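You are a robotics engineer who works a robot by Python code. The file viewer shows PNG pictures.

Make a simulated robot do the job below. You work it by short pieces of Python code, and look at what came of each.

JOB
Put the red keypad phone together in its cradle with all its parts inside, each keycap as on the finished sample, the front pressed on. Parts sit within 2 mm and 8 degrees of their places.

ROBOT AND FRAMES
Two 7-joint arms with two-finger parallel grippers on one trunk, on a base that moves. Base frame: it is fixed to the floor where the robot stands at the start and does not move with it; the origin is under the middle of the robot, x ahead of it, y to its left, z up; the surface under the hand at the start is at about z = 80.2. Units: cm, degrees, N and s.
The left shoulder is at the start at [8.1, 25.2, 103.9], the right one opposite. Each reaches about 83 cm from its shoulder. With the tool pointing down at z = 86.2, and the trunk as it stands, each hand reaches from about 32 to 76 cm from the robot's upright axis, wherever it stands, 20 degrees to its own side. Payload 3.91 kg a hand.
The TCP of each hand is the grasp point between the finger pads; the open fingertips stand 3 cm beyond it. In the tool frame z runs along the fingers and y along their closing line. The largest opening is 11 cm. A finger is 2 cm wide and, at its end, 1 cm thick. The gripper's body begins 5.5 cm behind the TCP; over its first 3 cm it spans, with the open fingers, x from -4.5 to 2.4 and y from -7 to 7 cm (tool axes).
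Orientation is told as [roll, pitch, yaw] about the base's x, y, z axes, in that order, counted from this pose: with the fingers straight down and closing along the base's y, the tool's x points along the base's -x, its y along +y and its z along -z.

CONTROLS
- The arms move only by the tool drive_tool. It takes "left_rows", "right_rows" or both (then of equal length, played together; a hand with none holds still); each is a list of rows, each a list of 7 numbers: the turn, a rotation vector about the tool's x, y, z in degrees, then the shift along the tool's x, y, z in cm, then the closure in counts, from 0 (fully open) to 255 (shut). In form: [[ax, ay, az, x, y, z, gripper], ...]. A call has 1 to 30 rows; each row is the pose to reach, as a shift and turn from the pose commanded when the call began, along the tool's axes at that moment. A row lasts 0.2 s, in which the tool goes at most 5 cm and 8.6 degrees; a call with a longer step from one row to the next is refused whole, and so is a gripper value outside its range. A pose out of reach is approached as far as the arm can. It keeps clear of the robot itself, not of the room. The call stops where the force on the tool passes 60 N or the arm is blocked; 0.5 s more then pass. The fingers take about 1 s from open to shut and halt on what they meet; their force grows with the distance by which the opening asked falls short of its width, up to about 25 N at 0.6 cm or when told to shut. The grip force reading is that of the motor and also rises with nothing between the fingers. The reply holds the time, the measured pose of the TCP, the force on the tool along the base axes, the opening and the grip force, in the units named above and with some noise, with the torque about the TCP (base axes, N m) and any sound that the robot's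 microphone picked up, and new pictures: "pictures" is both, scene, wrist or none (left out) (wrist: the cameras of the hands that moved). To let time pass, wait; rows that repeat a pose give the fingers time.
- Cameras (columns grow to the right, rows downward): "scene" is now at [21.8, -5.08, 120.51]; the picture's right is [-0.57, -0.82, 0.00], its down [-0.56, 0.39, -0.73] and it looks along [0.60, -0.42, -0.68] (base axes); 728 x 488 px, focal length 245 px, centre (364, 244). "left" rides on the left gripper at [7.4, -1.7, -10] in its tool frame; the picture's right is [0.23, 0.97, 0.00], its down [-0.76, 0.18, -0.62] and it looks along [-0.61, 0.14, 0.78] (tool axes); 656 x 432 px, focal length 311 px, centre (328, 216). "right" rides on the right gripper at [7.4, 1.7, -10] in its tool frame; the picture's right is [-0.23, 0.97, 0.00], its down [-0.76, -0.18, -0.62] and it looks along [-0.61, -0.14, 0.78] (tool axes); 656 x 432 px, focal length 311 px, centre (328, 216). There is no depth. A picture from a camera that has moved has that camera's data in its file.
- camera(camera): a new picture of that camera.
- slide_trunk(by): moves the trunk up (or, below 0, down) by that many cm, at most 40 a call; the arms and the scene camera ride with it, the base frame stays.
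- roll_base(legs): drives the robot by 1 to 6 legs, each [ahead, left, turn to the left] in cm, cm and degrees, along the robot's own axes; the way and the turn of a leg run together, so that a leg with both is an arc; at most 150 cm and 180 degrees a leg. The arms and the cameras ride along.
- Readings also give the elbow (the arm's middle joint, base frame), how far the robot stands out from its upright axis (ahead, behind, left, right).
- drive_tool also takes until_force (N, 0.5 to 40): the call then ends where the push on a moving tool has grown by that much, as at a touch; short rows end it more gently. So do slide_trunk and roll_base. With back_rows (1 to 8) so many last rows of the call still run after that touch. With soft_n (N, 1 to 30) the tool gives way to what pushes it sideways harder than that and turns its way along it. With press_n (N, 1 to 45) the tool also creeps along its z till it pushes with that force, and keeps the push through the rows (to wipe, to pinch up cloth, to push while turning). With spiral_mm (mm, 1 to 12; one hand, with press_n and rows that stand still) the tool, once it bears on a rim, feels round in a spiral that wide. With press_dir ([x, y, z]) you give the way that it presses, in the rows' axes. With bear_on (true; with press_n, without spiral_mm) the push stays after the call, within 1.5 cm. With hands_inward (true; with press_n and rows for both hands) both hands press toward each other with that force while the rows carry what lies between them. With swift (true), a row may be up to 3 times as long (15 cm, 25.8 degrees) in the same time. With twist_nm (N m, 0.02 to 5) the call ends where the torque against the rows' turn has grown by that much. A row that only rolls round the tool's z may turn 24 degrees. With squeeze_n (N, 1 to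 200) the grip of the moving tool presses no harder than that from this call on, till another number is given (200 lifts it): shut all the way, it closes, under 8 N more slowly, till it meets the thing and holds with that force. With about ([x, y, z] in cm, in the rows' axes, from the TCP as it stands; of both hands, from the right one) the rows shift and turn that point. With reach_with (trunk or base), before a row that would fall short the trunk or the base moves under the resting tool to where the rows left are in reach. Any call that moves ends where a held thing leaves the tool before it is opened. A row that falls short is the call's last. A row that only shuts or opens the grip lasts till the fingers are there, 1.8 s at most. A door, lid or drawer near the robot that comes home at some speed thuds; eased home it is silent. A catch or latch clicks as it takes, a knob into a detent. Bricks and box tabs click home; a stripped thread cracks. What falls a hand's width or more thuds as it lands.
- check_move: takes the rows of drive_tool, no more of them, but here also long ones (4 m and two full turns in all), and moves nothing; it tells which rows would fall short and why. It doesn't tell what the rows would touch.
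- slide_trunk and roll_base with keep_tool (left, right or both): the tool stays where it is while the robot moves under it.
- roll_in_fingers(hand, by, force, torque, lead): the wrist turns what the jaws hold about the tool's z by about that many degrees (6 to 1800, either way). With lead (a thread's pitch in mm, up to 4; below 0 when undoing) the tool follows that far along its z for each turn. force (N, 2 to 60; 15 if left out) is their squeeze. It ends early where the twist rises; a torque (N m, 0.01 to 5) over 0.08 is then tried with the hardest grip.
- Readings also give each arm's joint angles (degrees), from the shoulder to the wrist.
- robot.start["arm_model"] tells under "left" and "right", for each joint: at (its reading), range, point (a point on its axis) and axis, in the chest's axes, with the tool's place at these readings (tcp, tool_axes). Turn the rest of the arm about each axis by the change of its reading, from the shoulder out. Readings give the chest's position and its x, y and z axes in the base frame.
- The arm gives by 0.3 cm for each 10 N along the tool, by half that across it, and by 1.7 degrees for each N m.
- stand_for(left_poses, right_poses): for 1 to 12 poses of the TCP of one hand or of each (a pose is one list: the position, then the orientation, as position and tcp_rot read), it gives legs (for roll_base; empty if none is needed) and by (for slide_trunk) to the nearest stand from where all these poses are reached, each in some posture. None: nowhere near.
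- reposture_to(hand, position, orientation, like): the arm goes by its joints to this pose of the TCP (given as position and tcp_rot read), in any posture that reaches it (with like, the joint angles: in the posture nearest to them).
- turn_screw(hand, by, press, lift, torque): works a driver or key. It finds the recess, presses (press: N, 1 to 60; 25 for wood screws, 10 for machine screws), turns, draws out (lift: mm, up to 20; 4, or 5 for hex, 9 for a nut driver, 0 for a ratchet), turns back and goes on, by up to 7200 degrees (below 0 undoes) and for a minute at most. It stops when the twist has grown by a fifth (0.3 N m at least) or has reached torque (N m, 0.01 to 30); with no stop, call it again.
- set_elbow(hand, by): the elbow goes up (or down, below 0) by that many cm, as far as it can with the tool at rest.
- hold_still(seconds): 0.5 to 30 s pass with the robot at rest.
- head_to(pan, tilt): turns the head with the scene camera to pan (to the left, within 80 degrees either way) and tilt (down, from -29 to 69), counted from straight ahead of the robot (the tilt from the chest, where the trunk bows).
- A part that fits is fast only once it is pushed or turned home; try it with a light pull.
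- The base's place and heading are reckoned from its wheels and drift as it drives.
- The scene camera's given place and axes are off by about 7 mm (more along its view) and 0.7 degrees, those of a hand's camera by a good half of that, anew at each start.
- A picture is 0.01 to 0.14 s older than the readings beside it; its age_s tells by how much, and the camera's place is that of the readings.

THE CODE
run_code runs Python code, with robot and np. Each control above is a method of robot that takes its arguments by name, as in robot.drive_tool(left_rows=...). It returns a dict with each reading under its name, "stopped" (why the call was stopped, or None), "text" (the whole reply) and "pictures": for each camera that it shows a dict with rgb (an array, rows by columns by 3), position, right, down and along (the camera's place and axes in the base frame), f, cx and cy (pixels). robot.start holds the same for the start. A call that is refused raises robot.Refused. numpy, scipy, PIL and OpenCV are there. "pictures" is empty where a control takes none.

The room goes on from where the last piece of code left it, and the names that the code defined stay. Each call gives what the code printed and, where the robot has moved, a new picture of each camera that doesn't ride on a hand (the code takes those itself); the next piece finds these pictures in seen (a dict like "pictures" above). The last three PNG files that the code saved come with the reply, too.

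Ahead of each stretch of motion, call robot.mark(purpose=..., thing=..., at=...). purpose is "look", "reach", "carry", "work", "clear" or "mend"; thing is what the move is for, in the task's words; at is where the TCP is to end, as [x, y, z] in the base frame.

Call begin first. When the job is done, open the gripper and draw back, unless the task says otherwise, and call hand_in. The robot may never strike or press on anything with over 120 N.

Request:
begin()

```text
The code runs in /workdir/runs/start0.
time_s: 0.0
left_position: [43.12, -0.98, 114.21]
left_tcp_rot: [0.0, 0.0, 0.0]
left_ft_force: [0.2, 0.7, -0.3]
left_ft_torque: [-0.04, 0.02, 0.0]
left_finger_gap: 11.0
left_grip_force: 0.0
left_joint angles: [148.8, 6.1, -69.4, 80.6, -66.6, 115.2, -95.5]
left_elbow: [37.75, 25.8, 119.14]
right_position: [36.07, -34.24, 110.69]
right_tcp_rot: [0.0, -0.2, 0.0]
right_ft_force: [0.5, 0.0, 0.1]
right_ft_torque: [0.03, 0.0, 0.02]
right_finger_gap: 11.0
right_grip_force: 0.1
right_joint angles: [31.2, 124.0, 32.6, 115.7, 133.4, -97.3, 39.5]
right_elbow: [11.3, -51.97, 123.8]
trunk travel left (down, up): [-30.0, 21.4]
robot x, y, heading: [-0.36, 0.11, -0.1]
stands out: [48.2, 31.6, 33.0, 60.0]
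chest position: [6.5, 0.07, 104.93]
chest axes: [[0.8328, 0.0, -0.5536], [0.0, 1.0, 0.0], [0.5536, 0.0, 0.8328]]
head pan, tilt: [-34.9, 43.0]
at 0 s; pictures: scene
```

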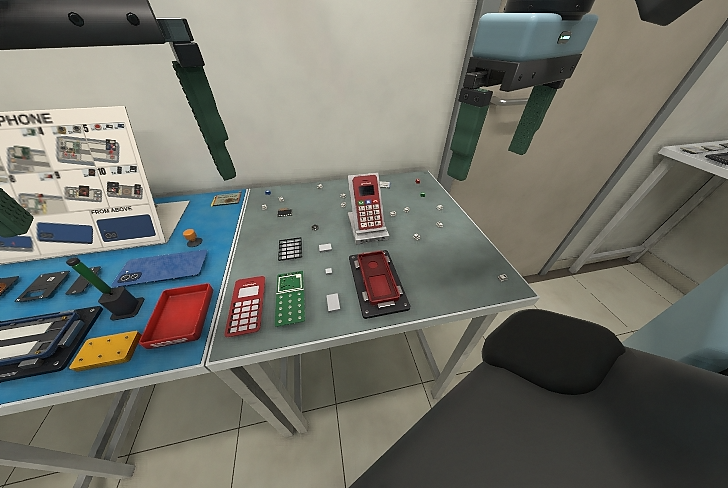

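```python
import numpy as np, cv2, json
from PIL import Image
print(robot.start.keys())
print(robot.start['text'] if 'text' in robot.start else '')
print(json.dumps(robot.start['arm_model'],default=str))
def save(pic,name,crop=None,s=1):
    im=pic['rgb'] if isinstance(pic,dict) else pic
    if crop is not None:
        x0,y0,x1,y1=crop; im=im[y0:y1,x0:x1]
    if s!=1: im=cv2.resize(im,None,fx=s,fy=s,interpolation=cv2.INTER_CUBIC)
    Image.fromarray(im).save(name)
r=robot.camera(camera='scene'); S0=r['pictures']['scene']
print({k:v for k,v in S0.items() if k!='rgb'})
save(S0,'s0.png',(200,150,550,380),4)
r=robot.camera(camera='left'); L0=r['pictures']['left']; save(L0,'l0.png',None,2)
r=robot.camera(camera='right'); R0=r['pictures']['right']; save(R0,'r0.png',None,2)
print({k:v for k,v in R0.items() if k!='rgb'})
print({k:v for k,v in L0.items() if k!='rgb'})
```

```text
dict_keys(['stopped', 'text', 'time_s', 'left_position', 'left_tcp_rot', 'left_ft_force', 'left_ft_torque', 'left_finger_gap', 'left_grip_force', 'left_joint angles', 'left_elbow', 'right_position', 'right_tcp_rot', 'right_ft_force', 'right_ft_torque', 'right_finger_gap', 'right_grip_force', 'right_joint angles', 'right_elbow', 'trunk travel left (down, up)', 'robot x, y, heading', 'stands out', 'chest position', 'chest axes', 'head pan, tilt', 'pictures', 'arm_model'])
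time_s: 0.0
left_position: [43.12, -0.98, 114.21]
left_tcp_rot: [0.0, 0.0, 0.0]
left_ft_force: [0.2, 0.7, -0.3]
left_ft_torque: [-0.04, 0.02, 0.0]
left_finger_gap: 11.0
left_grip_force: 0.0
left_joint angles: [148.8, 6.1, -69.4, 80.6, -66.6, 115.2, -95.5]
left_elbow: [37.75, 25.8, 119.14]
right_position: [36.07, -34.24, 110.69]
right_tcp_rot: [0.0, -0.2, 0.0]
right_ft_force: [0.5, 0.0, 0.1]
right_ft_torque: [0.03, 0.0, 0.02]
right_finger_gap: 11.0
right_grip_force: 0.1
right_joint angles: [31.2, 124.0, 32.6, 115.7, 133.4, -97.3, 39.5]
right_elbow: [11.3, -51.97, 123.8]
trunk travel left (down, up): [-30.0, 21.4]
robot x, y, heading: [-0.36, 0.11, -0.1]
stands out: [48.2, 31.6, 33.0, 60.0]
chest position: [6.5, 0.07, 104.93]
chest axes: [[0.8328, 0.0, -0.5536], [0.0, 1.0, 0.0], [0.5536, 0.0, 0.8328]]
head pan, tilt: [-34.9, 43.0]
{"left": {"at": [148.84, 6.05, -69.36, 80.58, -66.64, 115.16, -95.5], "range": [[-66.0, 170.0], [-23.0, 147.0], [-147.0, 147.0], [2.0, 144.0], [-164.0, 164.0], [-115.0, 115.0], [-172.0, 172.0]], "point": [[2.0, 18.2, 0.0], [2.0, 25.2, 0.0], [7.14, 26.25, 8.5], [18.37, 25.92, 29.12], [18.42, 17.83, 35.46], [15.01, -0.99, 43.87], [18.06, -0.99, 39.29]], "axis": [[0.0, -1.0, 0.0], [-0.8557, 0.0, 0.5174], [-0.5145, -0.1054, -0.851], [0.82, -0.3505, -0.4524], [0.163, 0.9008, -0.4025], [0.8288, 0.0964, 0.5512], [-0.5538, 0.0002, 0.8326]], "slides": [false, false, false, false, false, false, false], "tcp": [25.54, -0.99, 28.05], "tool_axes": [[-0.8326, -0.0006, -0.5538], [-0.0004, 1.0, -0.0005], [0.5538, -0.0002, -0.8326]]}, "right": {"at": [31.19, 124.03, 32.63, 115.7, 133.4, -97.3, 39.51], "range": [[-66.0, 170.0], [-23.0, 147.0], [-147.0, 147.0], [2.0, 144.0], [-164.0, 164.0], [-115.0, 115.0], [-172.0, 172.0]], "point": [[2.0, -18.2, 0.0], [2.0, -25.2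, 0.0], [-0.89, -33.47, 4.78], [-6.18, -51.88, 18.39], [-0.76, -47.52, 25.95], [11.07, -34.33, 37.02], [14.12, -34.33, 32.44]], "axis": [[0.0, -1.0, 0.0], [-0.8554, 0.0, -0.5179], [-0.2898, -0.8287, 0.4787], [-0.8227, 0.4713, 0.3178], [0.5664, 0.6313, 0.5298], [0.5296, -0.7713, 0.3529], [0.5544, -0.0002, -0.8323]], "slides": [false, false, false, false, false, false, false], "tcp": [21.61, -34.33, 21.21], "tool_axes": [[-0.8323, -0.0003, -0.5544], [-0.0002, 1.0, -0.0003], [0.5544, -0.0002, -0.8323]]}}
{'position': array([ 21.8 ,  -5.08, 120.51]), 'right': array([-0.5719, -0.8203,  0.    ]), 'down': array([-0.5599,  0.3903, -0.7308]), 'along': array([ 0.5995, -0.418 , -0.6825]), 'f': 245.1, 'cx': 364.0, 'cy': 244.0, 'age_s': 0.044}
{'position': array([ 28.87, -32.61, 120.67]), 'right': array([0.2274, 0.9738, 0.001 ]), 'down': array([ 0.7612, -0.1784,  0.6235]), 'along': array([ 0.6074, -0.141 , -0.7818]), 'f': 310.7, 'cx': 328.0, 'cy': 216.0, 'age_s': 0.033}
{'position': array([ 35.77,  -2.78, 124.31]), 'right': array([-2.284e-01,  9.736e-01, -9.000e-04]), 'down': array([0.7605, 0.179 , 0.6242]), 'along': array([ 0.6079,  0.1419, -0.7813]), 'f': 310.7, 'cx': 328.0, 'cy': 216.0, 'age_s': 0.03}
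at 0 s; pictures: s0.png, l0.png, r0.png
```

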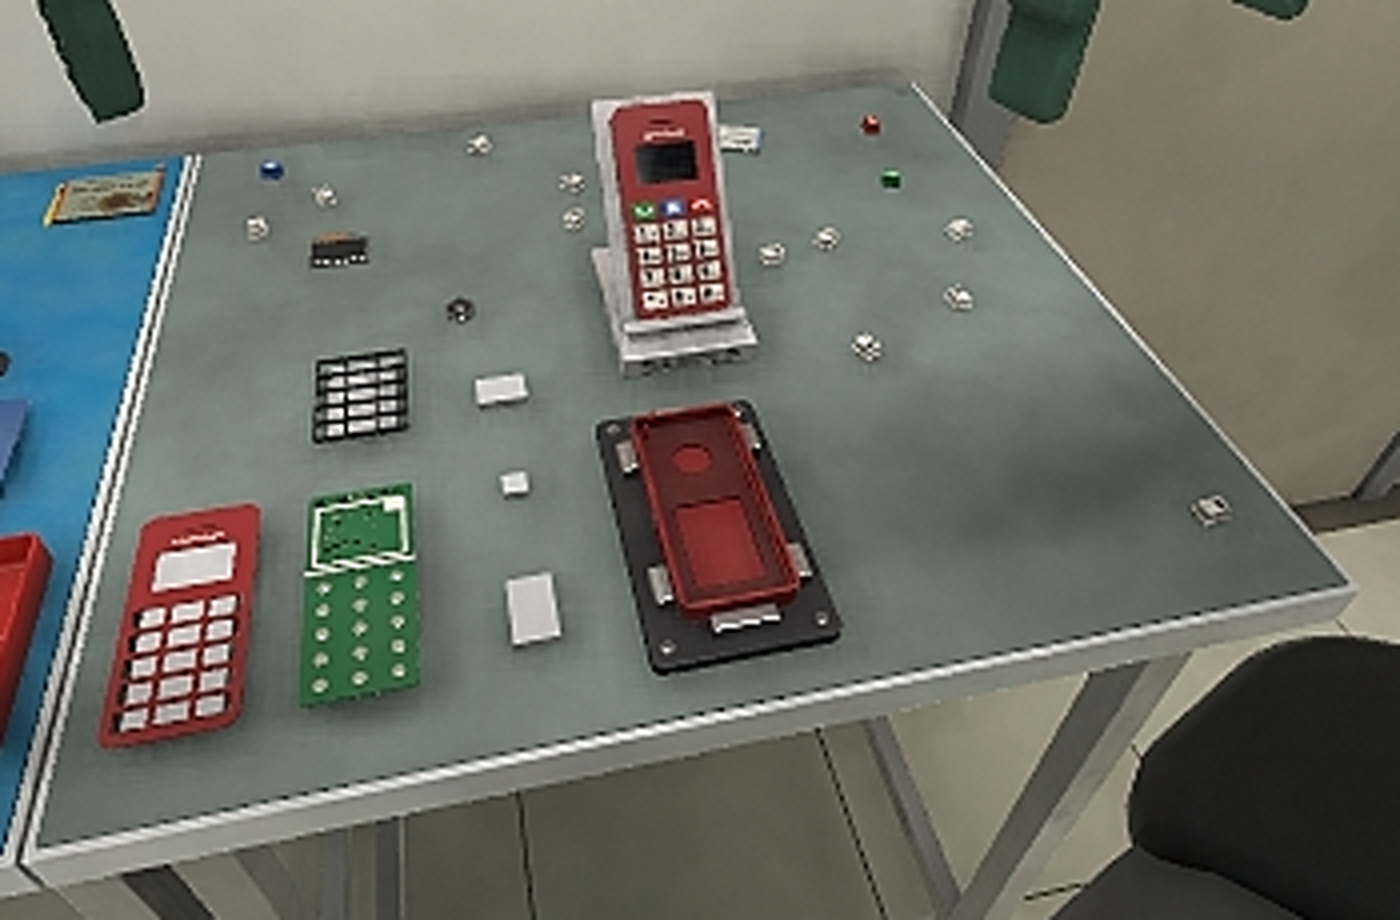

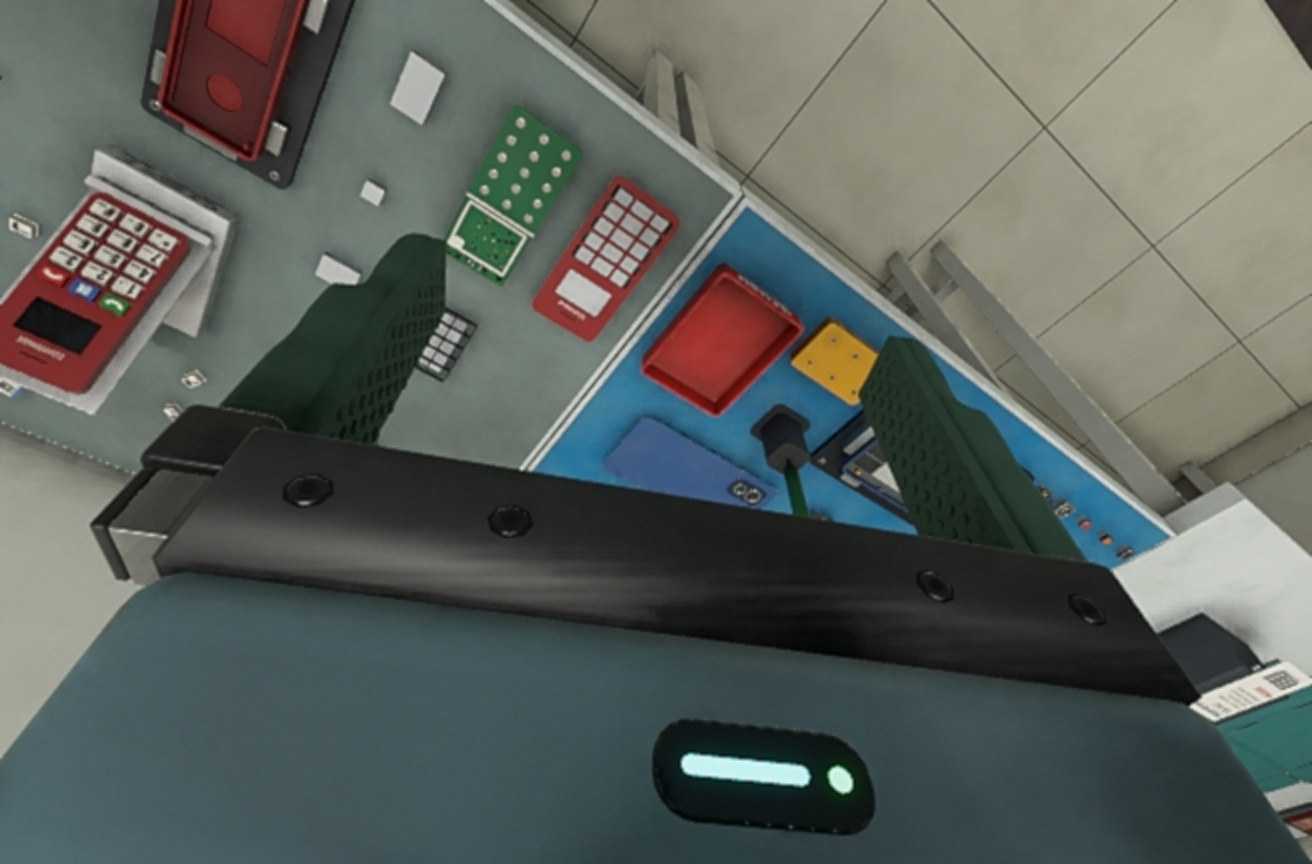

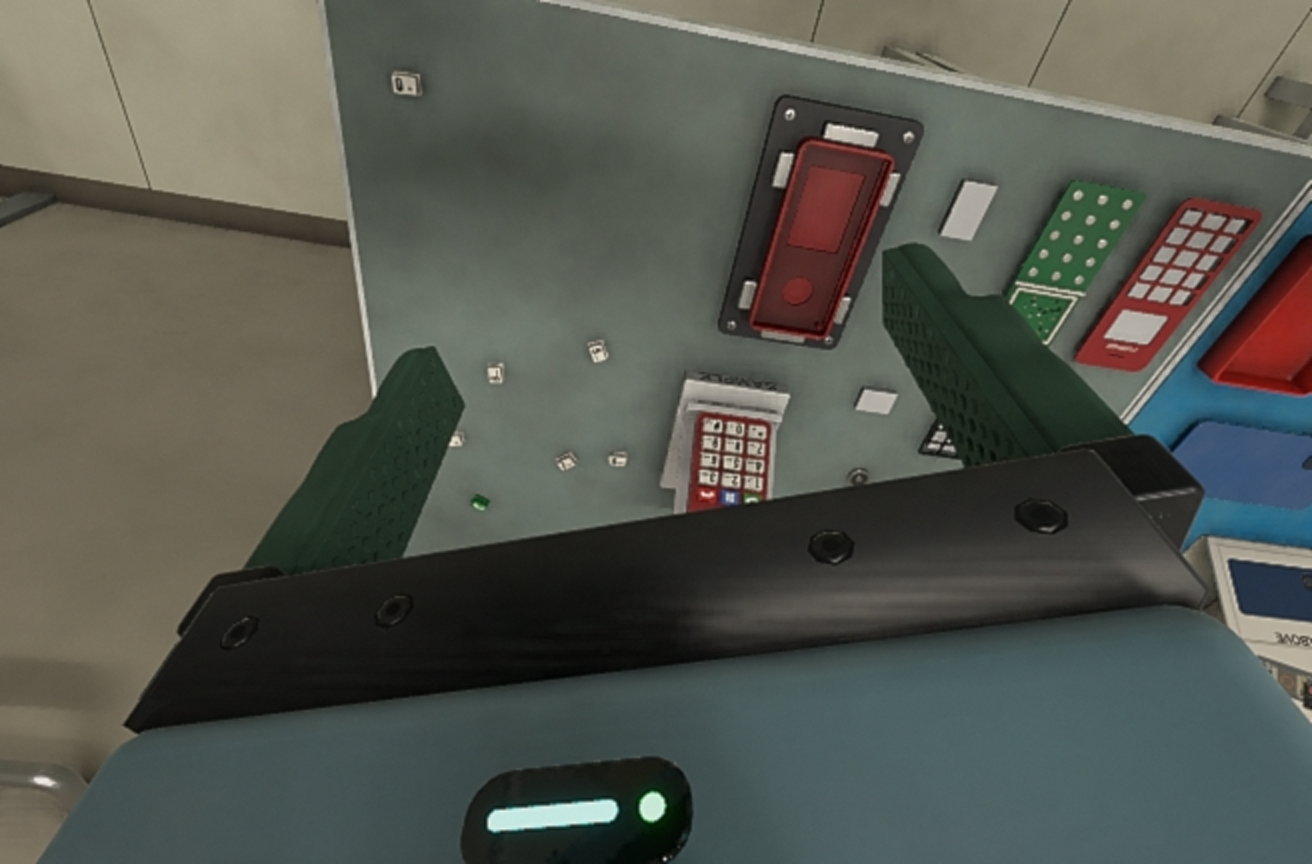

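```python
from scipy.spatial.transform import Rotation as Rot
def grab(cam,n=4):
    ps=[robot.camera(camera=cam)['pictures'][cam] for i in range(n)]
    p=dict(ps[-1]); p['rgb']=np.mean([q['rgb'].astype(float) for q in ps],0).round().astype(np.uint8)
    return p
def proj(p,X):
    X=np.asarray(X,float); d=X-p['position']
    z=d@p['along']
    return np.stack([p['cx']+p['f']*(d@p['right'])/z, p['cy']+p['f']*(d@p['down'])/z],-1)
def ray(p,u,v):
    d=p['along']+(u-p['cx'])/p['f']*p['right']+(v-p['cy'])/p['f']*p['down']; return d
def hit(p,u,v,z):
    d=ray(p,u,v); return p['position']+d*(z-p['position'][2])/d[2]
def ortho(p,xr,yr,z,s=20,grid=5):
    # up=+x, left=+y
    H=int((xr[1]-xr[0])*s); W=int((yr[1]-yr[0])*s)
    xs=xr[1]-(np.arange(H)+.5)/s; ys=yr[1]-(np.arange(W)+.5)/s
    X,Y=np.meshgrid(xs,ys,indexing='ij')
    uv=proj(p,np.stack([X,Y,np.full_like(X,z)],-1)).astype(np.float32)
    im=cv2.remap(p['rgb'],uv[...,0]-.5,uv[...,1]-.5,cv2.INTER_CUBIC)
    if grid:
        for x in np.arange(np.ceil(xr[0]/grid)*grid,xr[1],grid):
            r_=int((xr[1]-x)*s); cv2.line(im,(0,r_),(12,r_),(255,255,0),1); cv2.putText(im,'%g'%x,(14,r_+4),0,0.45,(255,255,0),1)
        for y in np.arange(np.ceil(yr[0]/grid)*grid,yr[1],grid):
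            c=int((yr[1]-y)*s); cv2.line(im,(c,0),(c,12),(255,255,0),1); cv2.putText(im,'%g'%y,(c-10,26),0,0.45,(255,255,0),1)
    return im
S0=grab('scene',8);L0=grab('left',8);R0=grab('right',8)
for n,p in (('s',S0),('l',L0),('r',R0)):
    save(ortho(p,(15,85),(-70,15),80.2,14),n+'o.png')
```

```text
at 0 s; pictures: so.png, lo.png, ro.png
```

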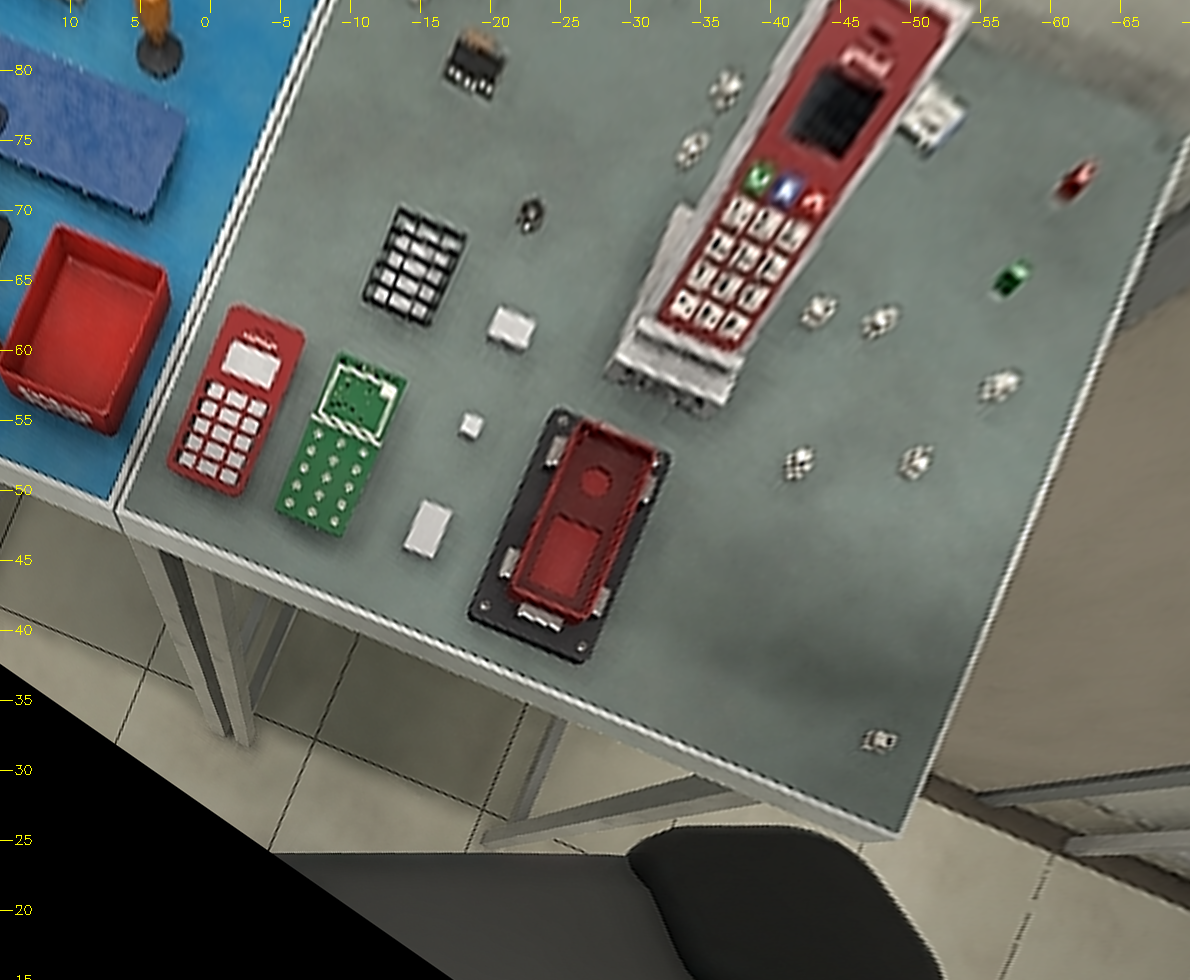

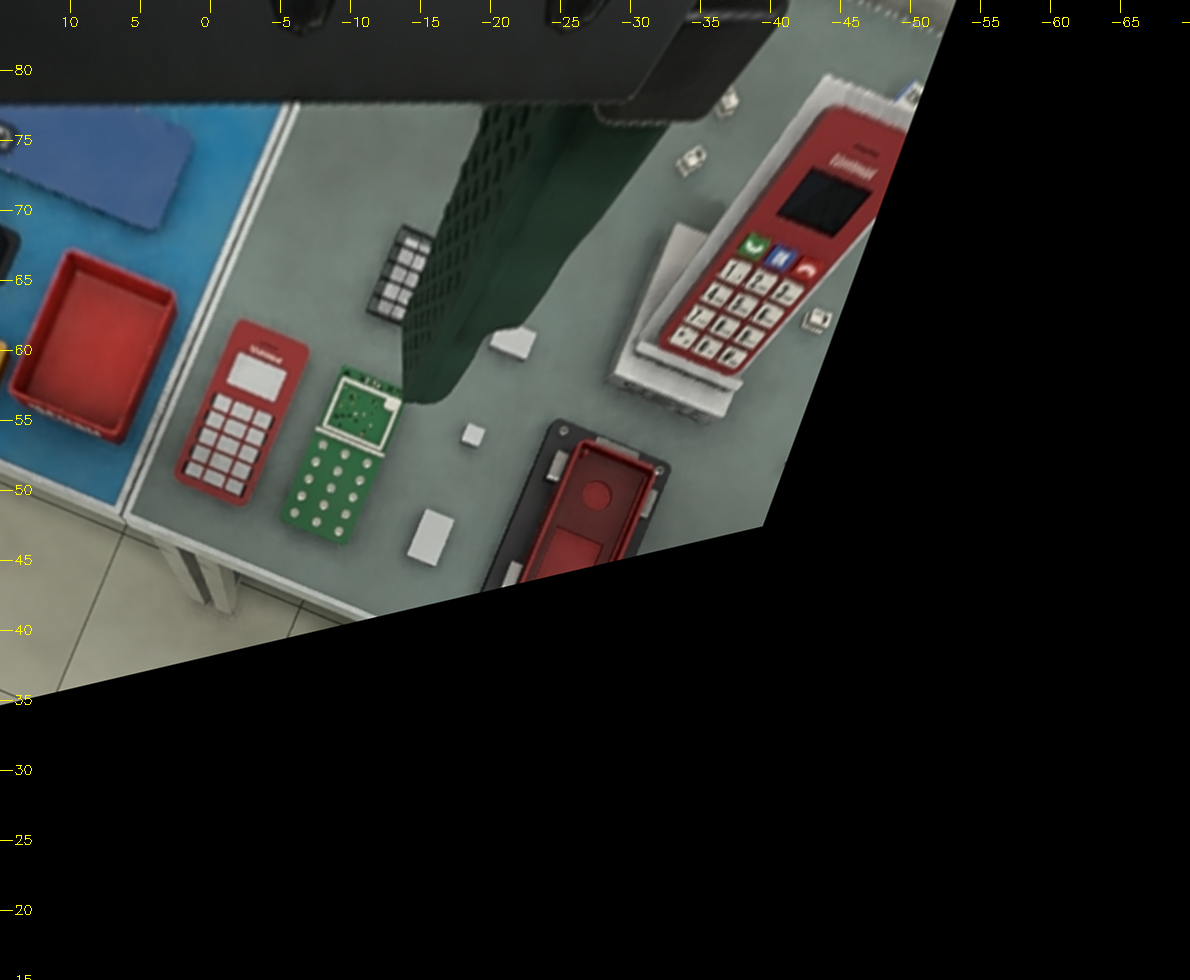

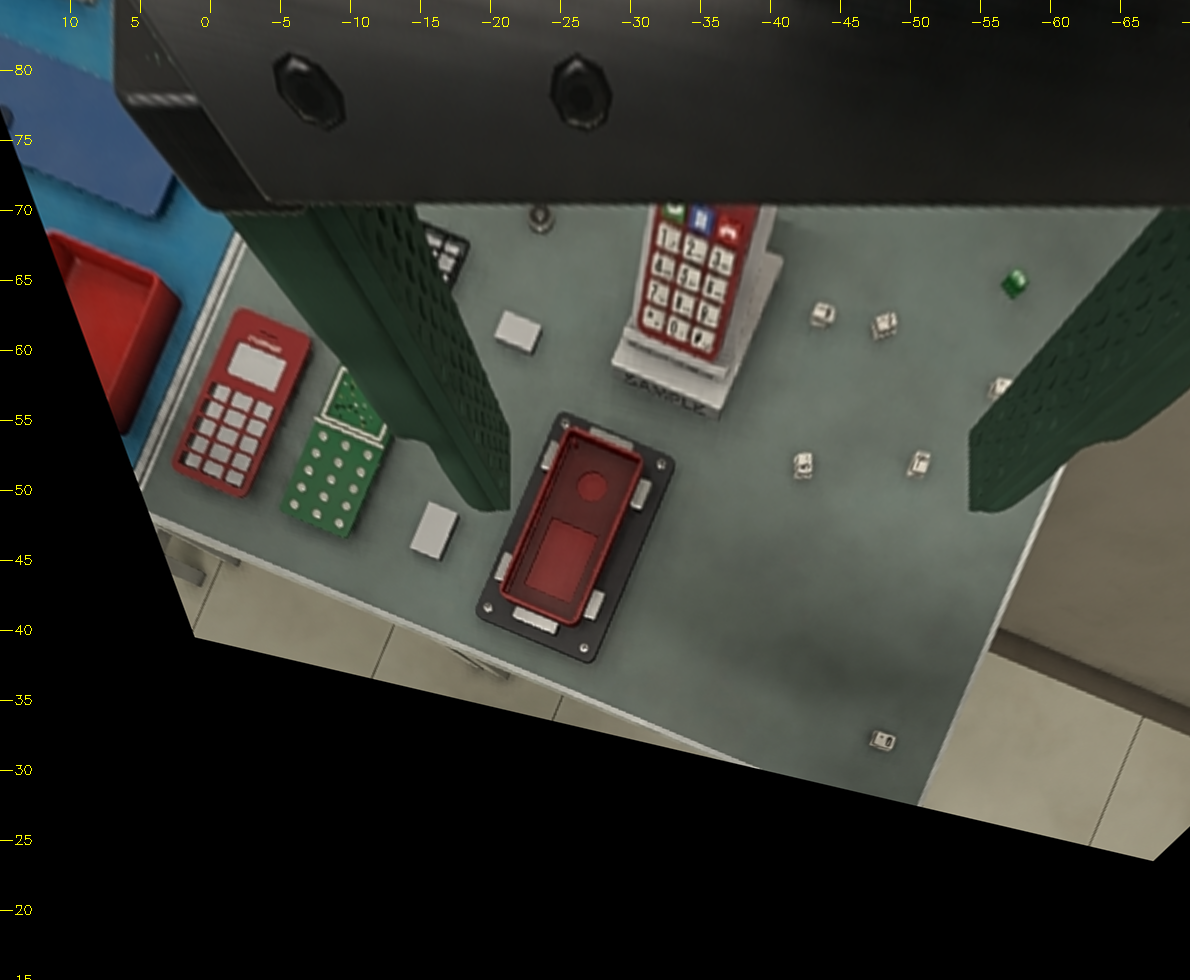

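```python
def c2(u,v): return (200+u/4,150+v/4)
pts={'k_a':(480,143),'k_b':(325,195),'k_c':(258,228),'k_d':(572,182),'k_e':(573,218),'k_f':(772,253),'k_g':(826,238),'k_h':(958,230),'k_i':(958,297),'k_j':(866,346),'k_k':(1210,510),
'blue':(271,170),'red':(871,124),'green':(891,179),'batt':(738,138),'disp':(340,250),'spk':(460,310),'grid':(361,396),'pcb':(362,592),'front':(183,620),'shell':(715,505),
'cFL':(32,856),'cFR':(1350,586),'cBR':(912,84),'cBL':(198,156)}
P0={k:hit(S0,*c2(*v),80.2 if k[0]=='c' else 80.6) for k,v in pts.items()}
d=P0['cFL']-P0['cFR']; th=np.degrees(np.arctan2(d[1],d[0]))-90; print('table heading',th)
Rt=Rot.from_euler('z',th,degrees=True).as_matrix()
for k,v in P0.items(): print(k,v.round(1),(Rt.T@v).round(1))
save(S0,'s0.png',(240,165,440,250),7)
for hand in ('left','right'):
  for ks in (['k_a','shell'],['blue','k_b','k_c','shell'],['red','batt','shell','k_k']):
    try:
        r=robot.stand_for(**{hand+'_poses':[[*P0[k][:2].round(1).tolist(),83.5,0,0,th] for k in ks]})
        print(hand,ks,r['text'])
    except Exception as e: print(e)
```

```text
table heading -22.653291681987483
k_a [ 87.3 -33.6  80.6] [93.5  2.6 80.6]
k_b [ 87.1 -20.6  80.6] [88.3 14.5 80.6]
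k_c [ 85.7 -15.1  80.6] [84.9 19.1 80.6]
k_d [ 78.1 -36.6  80.6] [86.2 -3.7 80.6]
k_e [ 74.  -34.2  80.6] [81.4 -3.  80.6]
k_f [ 62.5 -43.2  80.6] [ 74.3 -15.8  80.6]
k_g [ 61.7 -47.4  80.6] [ 75.2 -20.   80.6]
k_h [ 57.1 -55.8  80.6] [ 74.1 -29.5  80.6]
k_i [ 51.8 -50.   80.6] [ 67.  -26.2  80.6]
k_j [ 51.7 -41.7  80.6] [ 63.7 -18.6  80.6]
k_k [ 32.  -47.3  80.6] [ 47.8 -31.4  80.6]
blue [ 92.9 -18.5  80.6] [92.8 18.7 80.6]
red [ 71.7 -61.4  80.6] [ 89.8 -29.1  80.6]
green [ 64.6 -56.7  80.6] [ 81.5 -27.4  80.6]
batt [ 76.1 -51.   80.6] [ 89.9 -17.8  80.6]
disp [ 79.8 -18.9  80.6] [80.9 13.3 80.6]
spk [ 69.2 -22.7  80.6] [72.6  5.6 80.6]
grid [ 65.3 -14.4  80.6] [65.8 11.8 80.6]
pcb [52.4 -9.1 80.6] [51.9 11.8 80.6]
front [55.8 -1.6 80.6] [52.1 20.  80.6]
shell [ 47.  -26.4  80.6] [53.5 -6.3 80.6]
cFL [48.5  6.4 80.2] [42.3 24.6 80.2]
cFR [ 25.4 -49.   80.2] [ 42.3 -35.5  80.2]
cBR [ 75.3 -70.   80.2] [ 96.4 -35.6  80.2]
cBL [ 98.9 -14.6  80.2] [96.9 24.6 80.2]
left ['k_a', 'shell'] legs: [[22.5, -15.0, 0.0], [0.0, 0.0, -30.0]]
by: 0.0
left ['blue', 'k_b', 'k_c', 'shell'] legs: [[22.5, -15.0, 0.0], [0.0, 0.0, -30.0]]
by: 0.0
left ['red', 'batt', 'shell', 'k_k'] legs: [[22.5, -90.0, 0.0]]
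by: -20.0
right ['k_a', 'shell'] legs: [[22.5, 15.0, 0.0], [0.0, 0.0, 30.0]]
by: -10.0
right ['blue', 'k_b', 'k_c', 'shell'] legs: [[22.5, 15.0, 0.0], [0.0, 0.0, 30.0]]
by: -10.0
right ['red', 'batt', 'shell', 'k_k'] legs: [[7.5, -7.5, 0.0], [0.0, 0.0, 15.0]]
by: -20.0
at 0 s; pictures: scene, s0.png
```

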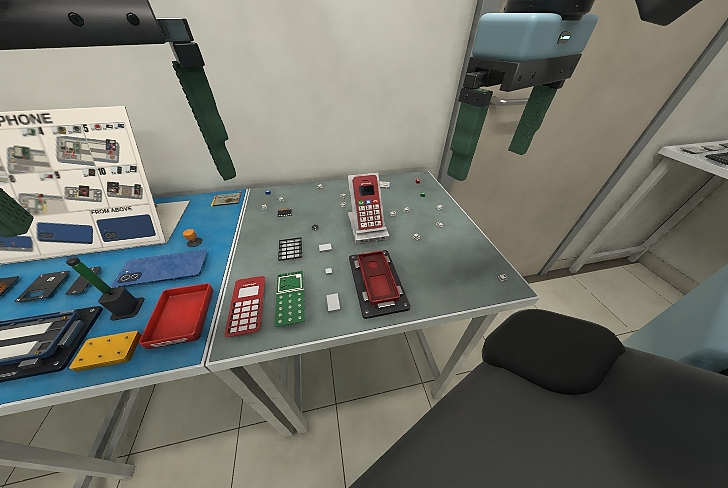

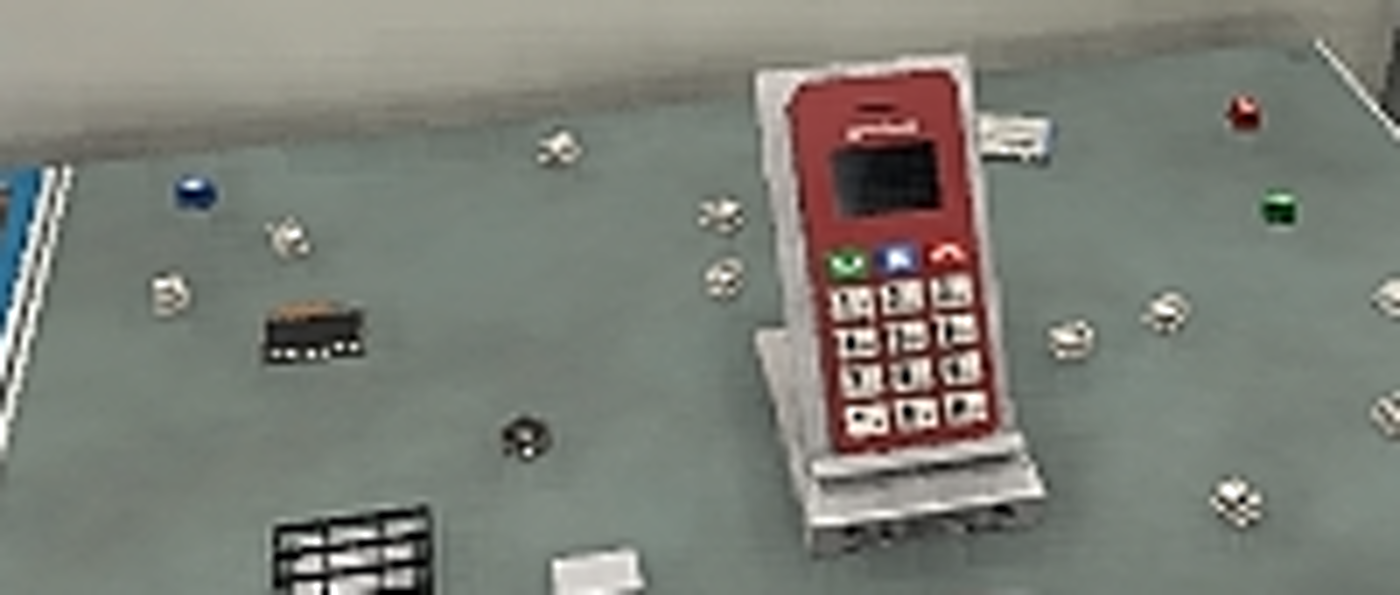

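```python
def T2B(u,v,z=0): 
    p=Rt@np.array([u,v,z],float); return p
def q(hand_poses):
    kw={h+'_poses':[[*T2B(u,v,z).round(1).tolist(),0,0,th+yaw] for (u,v,z,yaw) in ps] for h,ps in hand_poses.items()}
    r=robot.stand_for(**kw); 
    x=np.zeros(2);h=0
    if r.get('legs'):
        for l in r['legs']:
            x+=Rot.from_euler('z',h,degrees=True).as_matrix()[:2,:2]@np.array(l[:2]);h+=l[2]
    print(hand_poses,'->',r['text'].replace('\n',' '),'| table frame',(Rt.T@np.r_[x,0]).round(1),round(h-th,1))
q({'right':[(125,0,100,0)]})
q({'right':[(105,-5,84,0)]})
q({'right':[(100,-5,84,0)]})
q({'left':[(93.5,2.6,83.5,0),(92.8,18.7,83.5,0),(50,-6,85,0),(52,20,84,0)],'right':[(90,-29,83.5,0),(90,-18,83.5,0),(50,-6,85,0),(48,-31,83.5,0)]})
q({'right':[(93.5,2.6,83.5,0),(92.8,18.7,83.5,0),(50,-6,85,0),(52,20,84,0),(90,-29,83.5,0),(90,-18,83.5,0),(48,-31,83.5,0)]})
q({'left':[(93.5,2.6,83.5,0),(92.8,18.7,83.5,0),(50,-6,85,0),(52,20,84,0),(90,-29,83.5,0),(90,-18,83.5,0),(48,-31,83.5,0)]})
save(S0,'s0.png',(150,270,620,488),3)
for nm,uv in (('legL',(300,432)),('legR',(436,398)),('legR2',(430,405))):
    print(nm,(Rt.T@hit(S0,*uv,0)).round(1))
```

```text
{'right': [(125, 0, 100, 0)]} -> legs: [[120.0, -82.5, 0.0], [0.0, 0.0, -60.0]] by: 20.0 | table frame [142.5 -29.9   0. ] -37.3
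{'right': [(105, -5, 84, 0)]} -> legs: [[22.5, -15.0, 0.0], [0.0, 0.0, 30.0]] by: 10.0 | table frame [26.5 -5.2  0. ] 52.7
{'right': [(100, -5, 84, 0)]} -> legs: [[22.5, -15.0, 0.0], [0.0, 0.0, 30.0]] by: 10.0 | table frame [26.5 -5.2  0. ] 52.7
{'left': [(93.5, 2.6, 83.5, 0), (92.8, 18.7, 83.5, 0), (50, -6, 85, 0), (52, 20, 84, 0)], 'right': [(90, -29, 83.5, 0), (90, -18, 83.5, 0), (50, -6, 85, 0), (48, -31, 83.5, 0)]} -> legs: None by: None | table frame [0. 0. 0.] 22.7
{'right': [(93.5, 2.6, 83.5, 0), (92.8, 18.7, 83.5, 0), (50, -6, 85, 0), (52, 20, 84, 0), (90, -29, 83.5, 0), (90, -18, 83.5, 0), (48, -31, 83.5, 0)]} -> legs: None by: None | table frame [0. 0. 0.] 22.7
{'left': [(93.5, 2.6, 83.5, 0), (92.8, 18.7, 83.5, 0), (50, -6, 85, 0), (52, 20, 84, 0), (90, -29, 83.5, 0), (90, -18, 83.5, 0), (48, -31, 83.5, 0)]} -> legs: None by: None | table frame [0. 0. 0.] 22.7
legL [47.1 24.2  0. ]
legR [ 46.7 -33.4  -0. ]
legR2 [ 44.8 -29.8   0. ]
at 0 s; pictures: scene, s0.png
```

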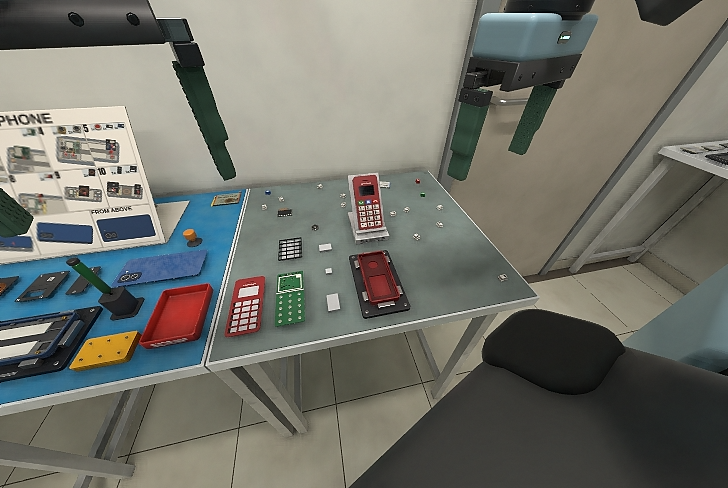

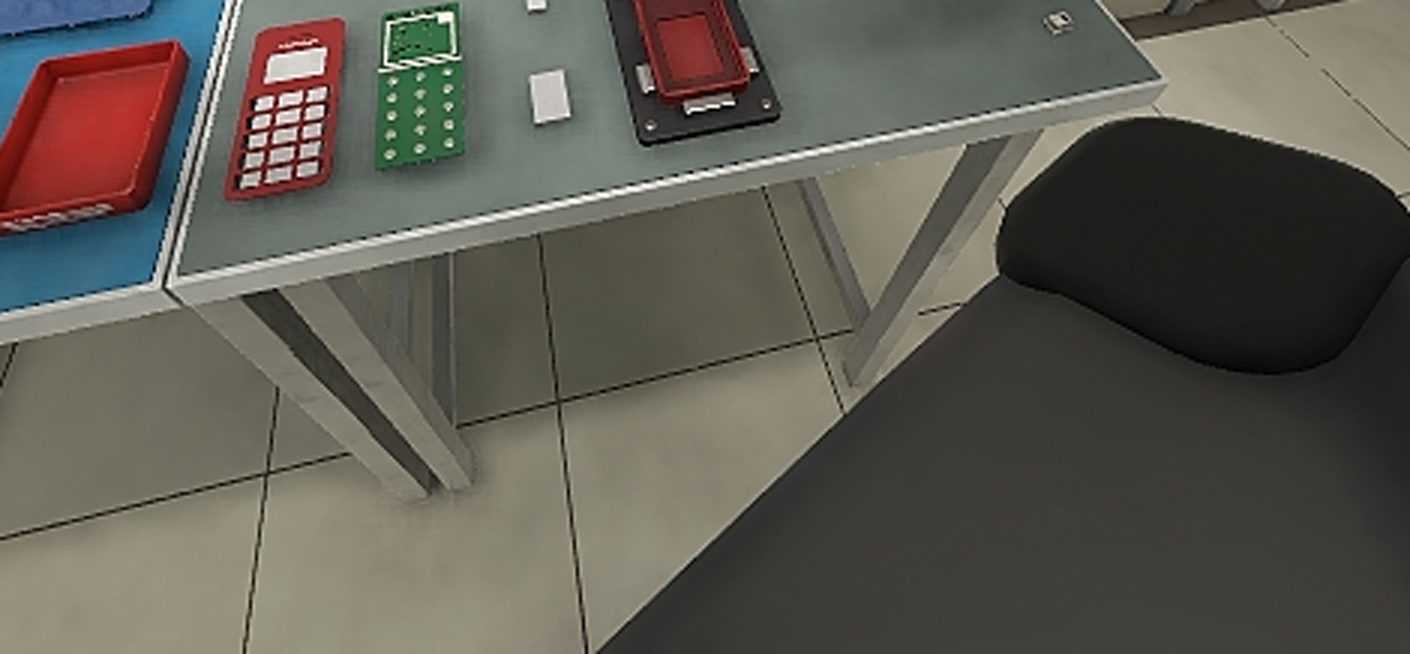

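```python
import time
R_DOWN=np.diag([-1.,1.,-1.])
def rpy2R(rpy): return Rot.from_euler('xyz',rpy,degrees=True).as_matrix()@R_DOWN
def R2rpy(R): return Rot.from_matrix(R@R_DOWN.T).as_euler('xyz',degrees=True)
def row(p0,R0_,p,R,g):
    rv=Rot.from_matrix(R0_.T@R).as_rotvec(degrees=True); return [*rv.tolist(),*(R0_.T@(np.array(p)-p0)).tolist(),g]
st=robot.start
p0=np.array(st['right_position']);Rr0=rpy2R(st['right_tcp_rot'])
for p in [(74,-25,83.5),(78,-25,83.5),(82,-25,83.5),(86,-25,83.5),(30,0,85),(26,0,85),(22,0,85)]:
    t=time.time()
    r=robot.check_move(right_rows=[row(p0,Rr0,p,rpy2R([0,0,0]),0)])
    print(p,r['text'],round(time.time()-t,2))
print(r.keys())
```

```text
(74, -25, 83.5) right hand would fall short: row 1 (row 1: joint 2 at its end (1 is at the shoulder); short by 11.4 cm and 0.0 degrees; the last pose is in reach with the trunk moved by -10.0 cm; with reach_with the robot looks for a place from which the rows are in reach) 0.24
(78, -25, 83.5) right hand would fall short: row 1 (row 1: joint 2 at its end (1 is at the shoulder); short by 15.7 cm and 0.0 degrees; no clear posture reaches the last pose from here; it does with the base 10.0 cm ahead and 0.0 to the left and the trunk moved by -15.0; with reach_with the robot looks for a place from which the rows are in reach) 0.2
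(82, -25, 83.5) right hand would fall short: row 1 (row 1: joint 2 at its end (1 is at the shoulder); short by 19.9 cm and 0.0 degrees; no clear posture reaches the last pose from here; it does with the base 20.0 cm ahead and 0.0 to the left; with reach_with the robot looks for a place from which the rows are in reach) 0.34
(86, -25, 83.5) right hand would fall short: row 1 (row 1: joint 2 at its end (1 is at the shoulder); short by 24.0 cm and 0.0 degrees; no clear posture reaches the last pose from here; it does with the base 20.0 cm ahead and 0.0 to the left; with reach_with the robot looks for a place from which the rows are in reach) 0.27
(30, 0, 85) right hand would fall short: row 1 (row 1: joint 2 at its end (1 is at the shoulder); short by 12.8 cm and 0.0 degrees; another posture of the arm reaches the last pose; with reach_with the robot looks for a place from which the rows are in reach) 0.13
(26, 0, 85) right hand would fall short: row 1 (row 1: the arm would meet the robot's body; short by 24.2 cm and 0.0 degrees; another posture of the arm reaches the last pose; with reach_with the robot looks for a place from which the rows are in reach) 0.23
(22, 0, 85) right hand would fall short: row 1 (row 1: the arm would meet the robot's body; short by 26.1 cm and 0.0 degrees; the last pose is in reach with the trunk moved by 5.0 cm; with reach_with the robot looks for a place from which the rows are in reach) 0.15
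dict_keys(['stopped', 'text', 'right hand would fall short', 'pictures'])
at 0 s; pictures: scene
```

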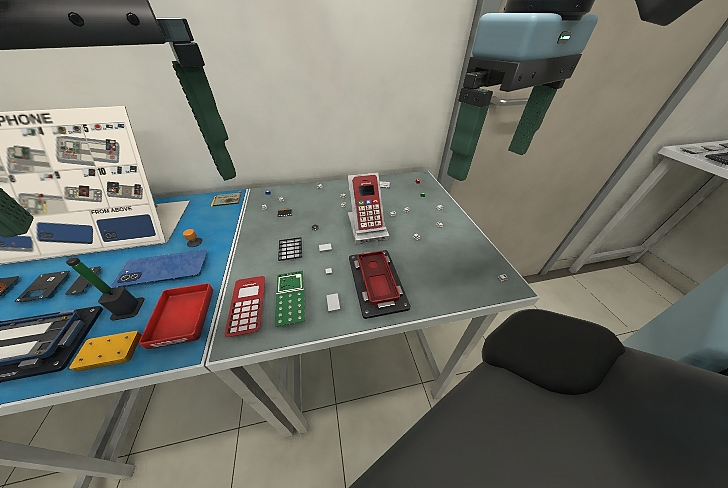

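```python
AM=robot.start['arm_model']
def fk_chest(hand,qd,full=False):
    m=AM[hand]; R=np.eye(3); t=np.zeros(3); pts=[];axs=[]
    for i in range(7):
        a=np.array(m['axis'][i],float);a/=np.linalg.norm(a);p=np.array(m['point'][i],float)
        pts.append(R@p+t);axs.append(R@a)
        Ri=Rot.from_rotvec(a*np.radians(qd[i]-m['at'][i])).as_matrix()
        t=R@(p-Ri@p)+t;R=R@Ri
    tcp=R@np.array(m['tcp'])+t; Rt_=R@np.array(m['tool_axes']).T
    return (tcp,Rt_,np.array(pts),np.array(axs)) if full else (tcp,Rt_)
def chest(r): return np.array(r['chest position']),np.array(r['chest axes']).T
cp,cR=chest(st)
for h in('left','right'):
    a,b,pp,ax=fk_chest(h,st[h+'_joint angles'],True); print(h,cp+cR@a,R2rpy(cR@b).round(1)); print((pp@cR.T+cp).round(1))
    a,b,pp,ax=fk_chest(h,np.zeros(7),True); print(pp.round(1),ax.round(2),a,b.round(2))
import re
def probe(hand,p,yaw=0,r_=None):
    r_=r_ or st
    p0=np.array(r_[hand+'_position']);Rr0=rpy2R(r_[hand+'_tcp_rot'])
    t=robot.check_move(**{hand+'_rows':[row(p0,Rr0,p,rpy2R([0,0,yaw]),0)]})['text']
    t=t.split('degrees; ')[-1].replace('; with reach_with the robot looks for a place from which the rows are in reach','')
    return t
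for x in np.arange(69,78,1.):
    print(x,probe('right',(x,-25,83.5)))
for x in (20,22,24,26,28,30):
  for z in (85,92):
    print(x,z,probe('right',(x,0,z)),'|',probe('right',(x,0,z),90),'|',probe('right',(x,0,z),-90))
```

```text
left [ 43.31411117  -0.8732898  114.11386601] [0.  0.1 0.1]
[[  8.2  18.3 103.8]
 [  8.2  25.3 103.8]
 [ 17.2  26.3 108. ]
 [ 37.9  26.  119. ]
 [ 41.5  17.9 124.2]
 [ 43.3  -0.9 133.1]
 [ 43.3  -0.9 127.6]]
[[  2.   18.2   0. ]
 [  2.   25.2   0. ]
 [  2.   25.2 -10. ]
 [  5.   25.2 -33.3]
 [  2.   25.2 -43.1]
 [  2.   25.2 -64. ]
 [  2.   25.2 -69.5]] [[ 0. -1.  0.]
 [ 1.  0.  0.]
 [-0. -0.  1.]
 [-0. -1.  0.]
 [-0.  0.  1.]
 [-0. -1.  0.]
 [-0.  0.  1.]] [  1.99884668  25.19156913 -83.00776322] [[-1. -0.  0.]
 [ 0.  1. -0.]
 [-0. -0. -1.]]
right [ 36.23755253 -34.2723064  110.61844271] [ 0. -0.  0.]
[[  8.2 -18.1 103.8]
 [  8.2 -25.1 103.8]
 [  8.4 -33.4 109.4]
 [ 11.5 -51.8 123.7]
 [ 20.2 -47.5 126.9]
 [ 36.2 -34.3 129.6]
 [ 36.2 -34.3 124.1]]
[[  2.  -18.2   0. ]
 [  2.  -25.2   0. ]
 [  2.  -25.2 -10. ]
 [  5.  -25.2 -33.3]
 [  2.  -25.2 -43.1]
 [  2.  -25.2 -64. ]
 [  2.  -25.2 -69.5]] [[ 0. -1.  0.]
 [-1.  0. -0.]
 [ 0.  0. -1.]
 [ 0. -1.  0.]
 [ 0.  0. -1.]
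 [ 0. -1. -0.]
 [ 0.  0. -1.]] [  2.02612234 -25.19264386 -83.00627041] [[-1. -0.  0.]
 [-0.  1.  0.]
 [-0.  0. -1.]]
69.0 another posture of the arm reaches the last pose)
70.0 another posture of the arm reaches the last pose)
71.0 another posture of the arm reaches the last pose)
72.0 another posture of the arm reaches the last pose)
73.0 the last pose is in reach with the trunk moved by -5.0 cm)
74.0 the last pose is in reach with the trunk moved by -10.0 cm)
75.0 no clear posture reaches the last pose from here; it does with the base 10.0 cm ahead and 0.0 to the left; it does with the tool turned by [0.0, -30.0, 0.0] degrees about the base axes)
76.0 no clear posture reaches the last pose from here; it does with the base 10.0 cm ahead and 0.0 to the left; it does with the tool turned by [0.0, -30.0, 0.0] degrees about the base axes)
77.0 no clear posture reaches the last pose from here; it does with the base 10.0 cm ahead and 0.0 to the left; it does with the tool turned by [0.0, -30.0, 0.0] degrees about the base axes)
20 85 the last pose is in reach with the trunk moved by 10.0 cm) | the last pose is in reach with the trunk moved by 5.0 cm) | the last pose is in reach with the trunk moved by 5.0 cm)
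20 92 the last pose is in reach with the trunk moved by 15.0 cm) | the last pose is in reach with the trunk moved by 10.0 cm) | the last pose is in reach with the trunk moved by 10.0 cm)
22 85 the last pose is in reach with the trunk moved by 5.0 cm) | the last pose is in reach with the trunk moved by 5.0 cm) | the last pose is in reach with the trunk moved by 5.0 cm)
22 92 the last pose is in reach with the trunk moved by 10.0 cm) | the last pose is in reach with the trunk moved by 10.0 cm) | the last pose is in reach with the trunk moved by 10.0 cm)
24 85 the last pose is in reach with the trunk moved by 5.0 cm) | another posture of the arm reaches the last pose) | another posture of the arm reaches the last pose)
24 92 the last pose is in reach with the trunk moved by 10.0 cm) | the last pose is in reach with the trunk moved by 10.0 cm) | the last pose is in reach with the trunk moved by 10.0 cm)
26 85 another posture of the arm reaches the last pose) | another posture of the arm reaches the last pose) | another posture of the arm reaches the last pose)
26 92 the last pose is in reach with the trunk moved by 5.0 cm) | the last pose is in reach with the trunk moved by 5.0 cm) | the last pose is in reach with the trunk moved by 5.0 cm)
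28 85 another posture of the arm reaches the last pose) | another posture of the arm reaches the last pose) | another posture of the arm reaches the last pose)
28 92 the last pose is in reach with the trunk moved by 5.0 cm) | another posture of the arm reaches the last pose) | another posture of the arm reaches the last pose)
30 85 another posture of the arm reaches the last pose) | another posture of the arm reaches the last pose) | another posture of the arm reaches the last pose)
30 92 another posture of the arm reaches the last pose) | another posture of the arm reaches the last pose) | another posture of the arm reaches the last pose)
at 0 s; pictures: scene
```

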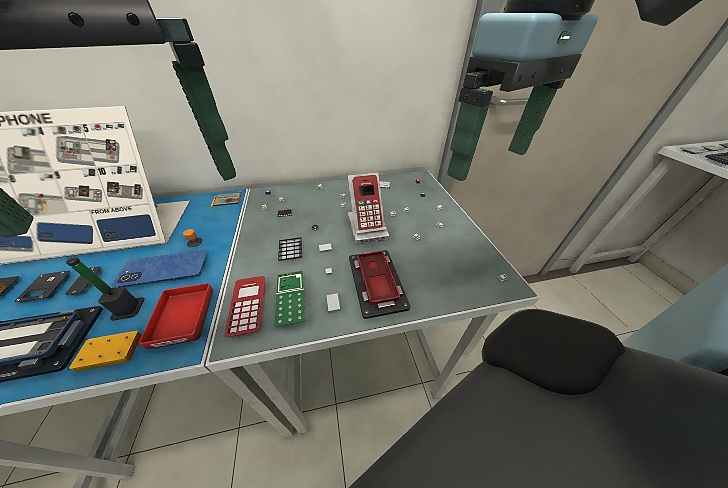

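```python
def qq(hand,u,v,z=84):
    r=robot.stand_for(**{hand+'_poses':[[*T2B(u,v,z).round(1).tolist(),0,0,th]]})
    x=np.zeros(2);h=0
    if r.get('legs'):
        for l in r['legs']:
            x+=Rot.from_euler('z',h,degrees=True).as_matrix()[:2,:2]@np.array(l[:2]);h+=l[2]
    return (Rt.T@np.r_[x,0])[:2].round(1).tolist(),round(float(h-th),1),r.get('by')
seenst=set()
for hand in('left','right'):
  for u in (88,94,100):
    print(hand,u,[qq(hand,u,v) for v in (-30,-15,0,15,30,45)])
def rel(stand,u,v,z):
    u0,v0,a=stand; M=Rot.from_euler('z',-a,degrees=True).as_matrix(); return M@np.array([u-u0,v-v0,z])
def short(t):
    if 'another posture' in t or 'fall short' not in t and 'pose' not in t: return 'ok'
    m=re.search(r'last pose is in reach with the trunk moved by (\S+) cm',t)
    return 'T'+m.group(1) if m else 'NO'
for stand in [(20,-5.3,15),(17,-5.3,22),(14,-5.3,30),(14,-10,30),(11,-10,40)]:
    out=[]
    for nm,(u,v,z,yaw) in dict(kp=(48.5,-6,85,0),kph=(48.5,-6,92,0),kp90=(48.5,-6,92,90),kpm=(48.5,-6,92,-90),batt=(90,-18,84,0),red=(90,-29,84,0),hid=(93,-10,84,0),disp=(81,13.3,84,0),pcb=(52,12,85,0),front=(52,20,85,0),k0=(47.8,-31.4,84,0)).items():
        out.append(nm+':'+short(probe('right',rel(stand,u,v,z),yaw-stand[2])))
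    print(stand,out)
```

```text
left 88 [([45.6, -70.4], 22.7, 0.0), ([19.6, -8.1], -37.3, 0.0), ([16.7, -1.1], -37.3, 0.0), ([26.5, -5.2], -7.3, 0.0), ([26.5, -5.2], -7.3, 0.0), ([15.0, 22.5], -37.3, 0.0)]
left 94 [([52.5, -67.5], 22.7, 0.0), ([22.5, -15.0], -37.3, 0.0), ([26.5, -5.2], -37.3, 0.0), ([26.5, -5.2], -37.3, 0.0), ([26.5, -5.2], -37.3, 0.0), ([27.1, 51.9], -37.3, 0.0)]
left 100 [([52.5, -67.5], 22.7, 0.0), ([22.5, -15.0], -67.3, 0.0), ([26.5, -5.2], -37.3, 0.0), ([26.5, -5.2], -37.3, 0.0), ([26.5, -5.2], -37.3, 0.0), ([20.2, 49.1], -67.3, 0.0)]
right 88 [([19.6, -8.1], 22.7, 0.0), ([26.5, -5.2], 22.7, 0.0), ([26.5, -5.2], 22.7, 0.0), ([15.0, 22.5], 37.7, 0.0), ([15.0, 22.5], 52.7, 0.0), ([27.1, 51.9], 22.7, 0.0)]
right 94 [([26.5, -5.2], 22.7, 0.0), ([26.5, -5.2], 22.7, 0.0), ([26.5, -5.2], 37.7, 0.0), ([19.6, -8.1], 82.7, 0.0), ([27.1, 51.9], 22.7, 0.0), ([27.1, 51.9], 22.7, 0.0)]
right 100 [([26.5, -5.2], 37.7, 0.0), ([26.5, -5.2], 37.7, 0.0), ([26.5, -5.2], 52.7, 10.0), ([27.1, 51.9], 37.7, 0.0), ([27.1, 51.9], 37.7, 0.0), ([27.1, 51.9], 37.7, 0.0)]
(20, -5.3, 15) ['kp:ok', 'kph:T5.0', 'kp90:ok', 'kpm:ok', 'batt:ok', 'red:ok', 'hid:ok', 'disp:ok', 'pcb:ok', 'front:ok', 'k0:T20.0']
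(17, -5.3, 22) ['kp:T5.0', 'kph:T10.0', 'kp90:ok', 'kpm:T10.0', 'batt:ok', 'red:ok', 'hid:ok', 'disp:ok', 'pcb:ok', 'front:ok', 'k0:T20.0']
(14, -5.3, 30) ['kp:T10.0', 'kph:T-10.0', 'kp90:T15.0', 'kpm:T15.0', 'batt:ok', 'red:ok', 'hid:ok', 'disp:ok', 'pcb:ok', 'front:ok', 'k0:T20.0']
(14, -10, 30) ['kp:ok', 'kph:ok', 'kp90:ok', 'kpm:ok', 'batt:ok', 'red:ok', 'hid:ok', 'disp:ok', 'pcb:ok', 'front:ok', 'k0:T20.0']
(11, -10, 40) ['kp:T10.0', 'kph:T-5.0', 'kp90:T-5.0', 'kpm:T-5.0', 'batt:ok', 'red:ok', 'hid:ok', 'disp:ok', 'pcb:ok', 'front:ok', 'k0:T20.0']
at 0 s; pictures: scene
```

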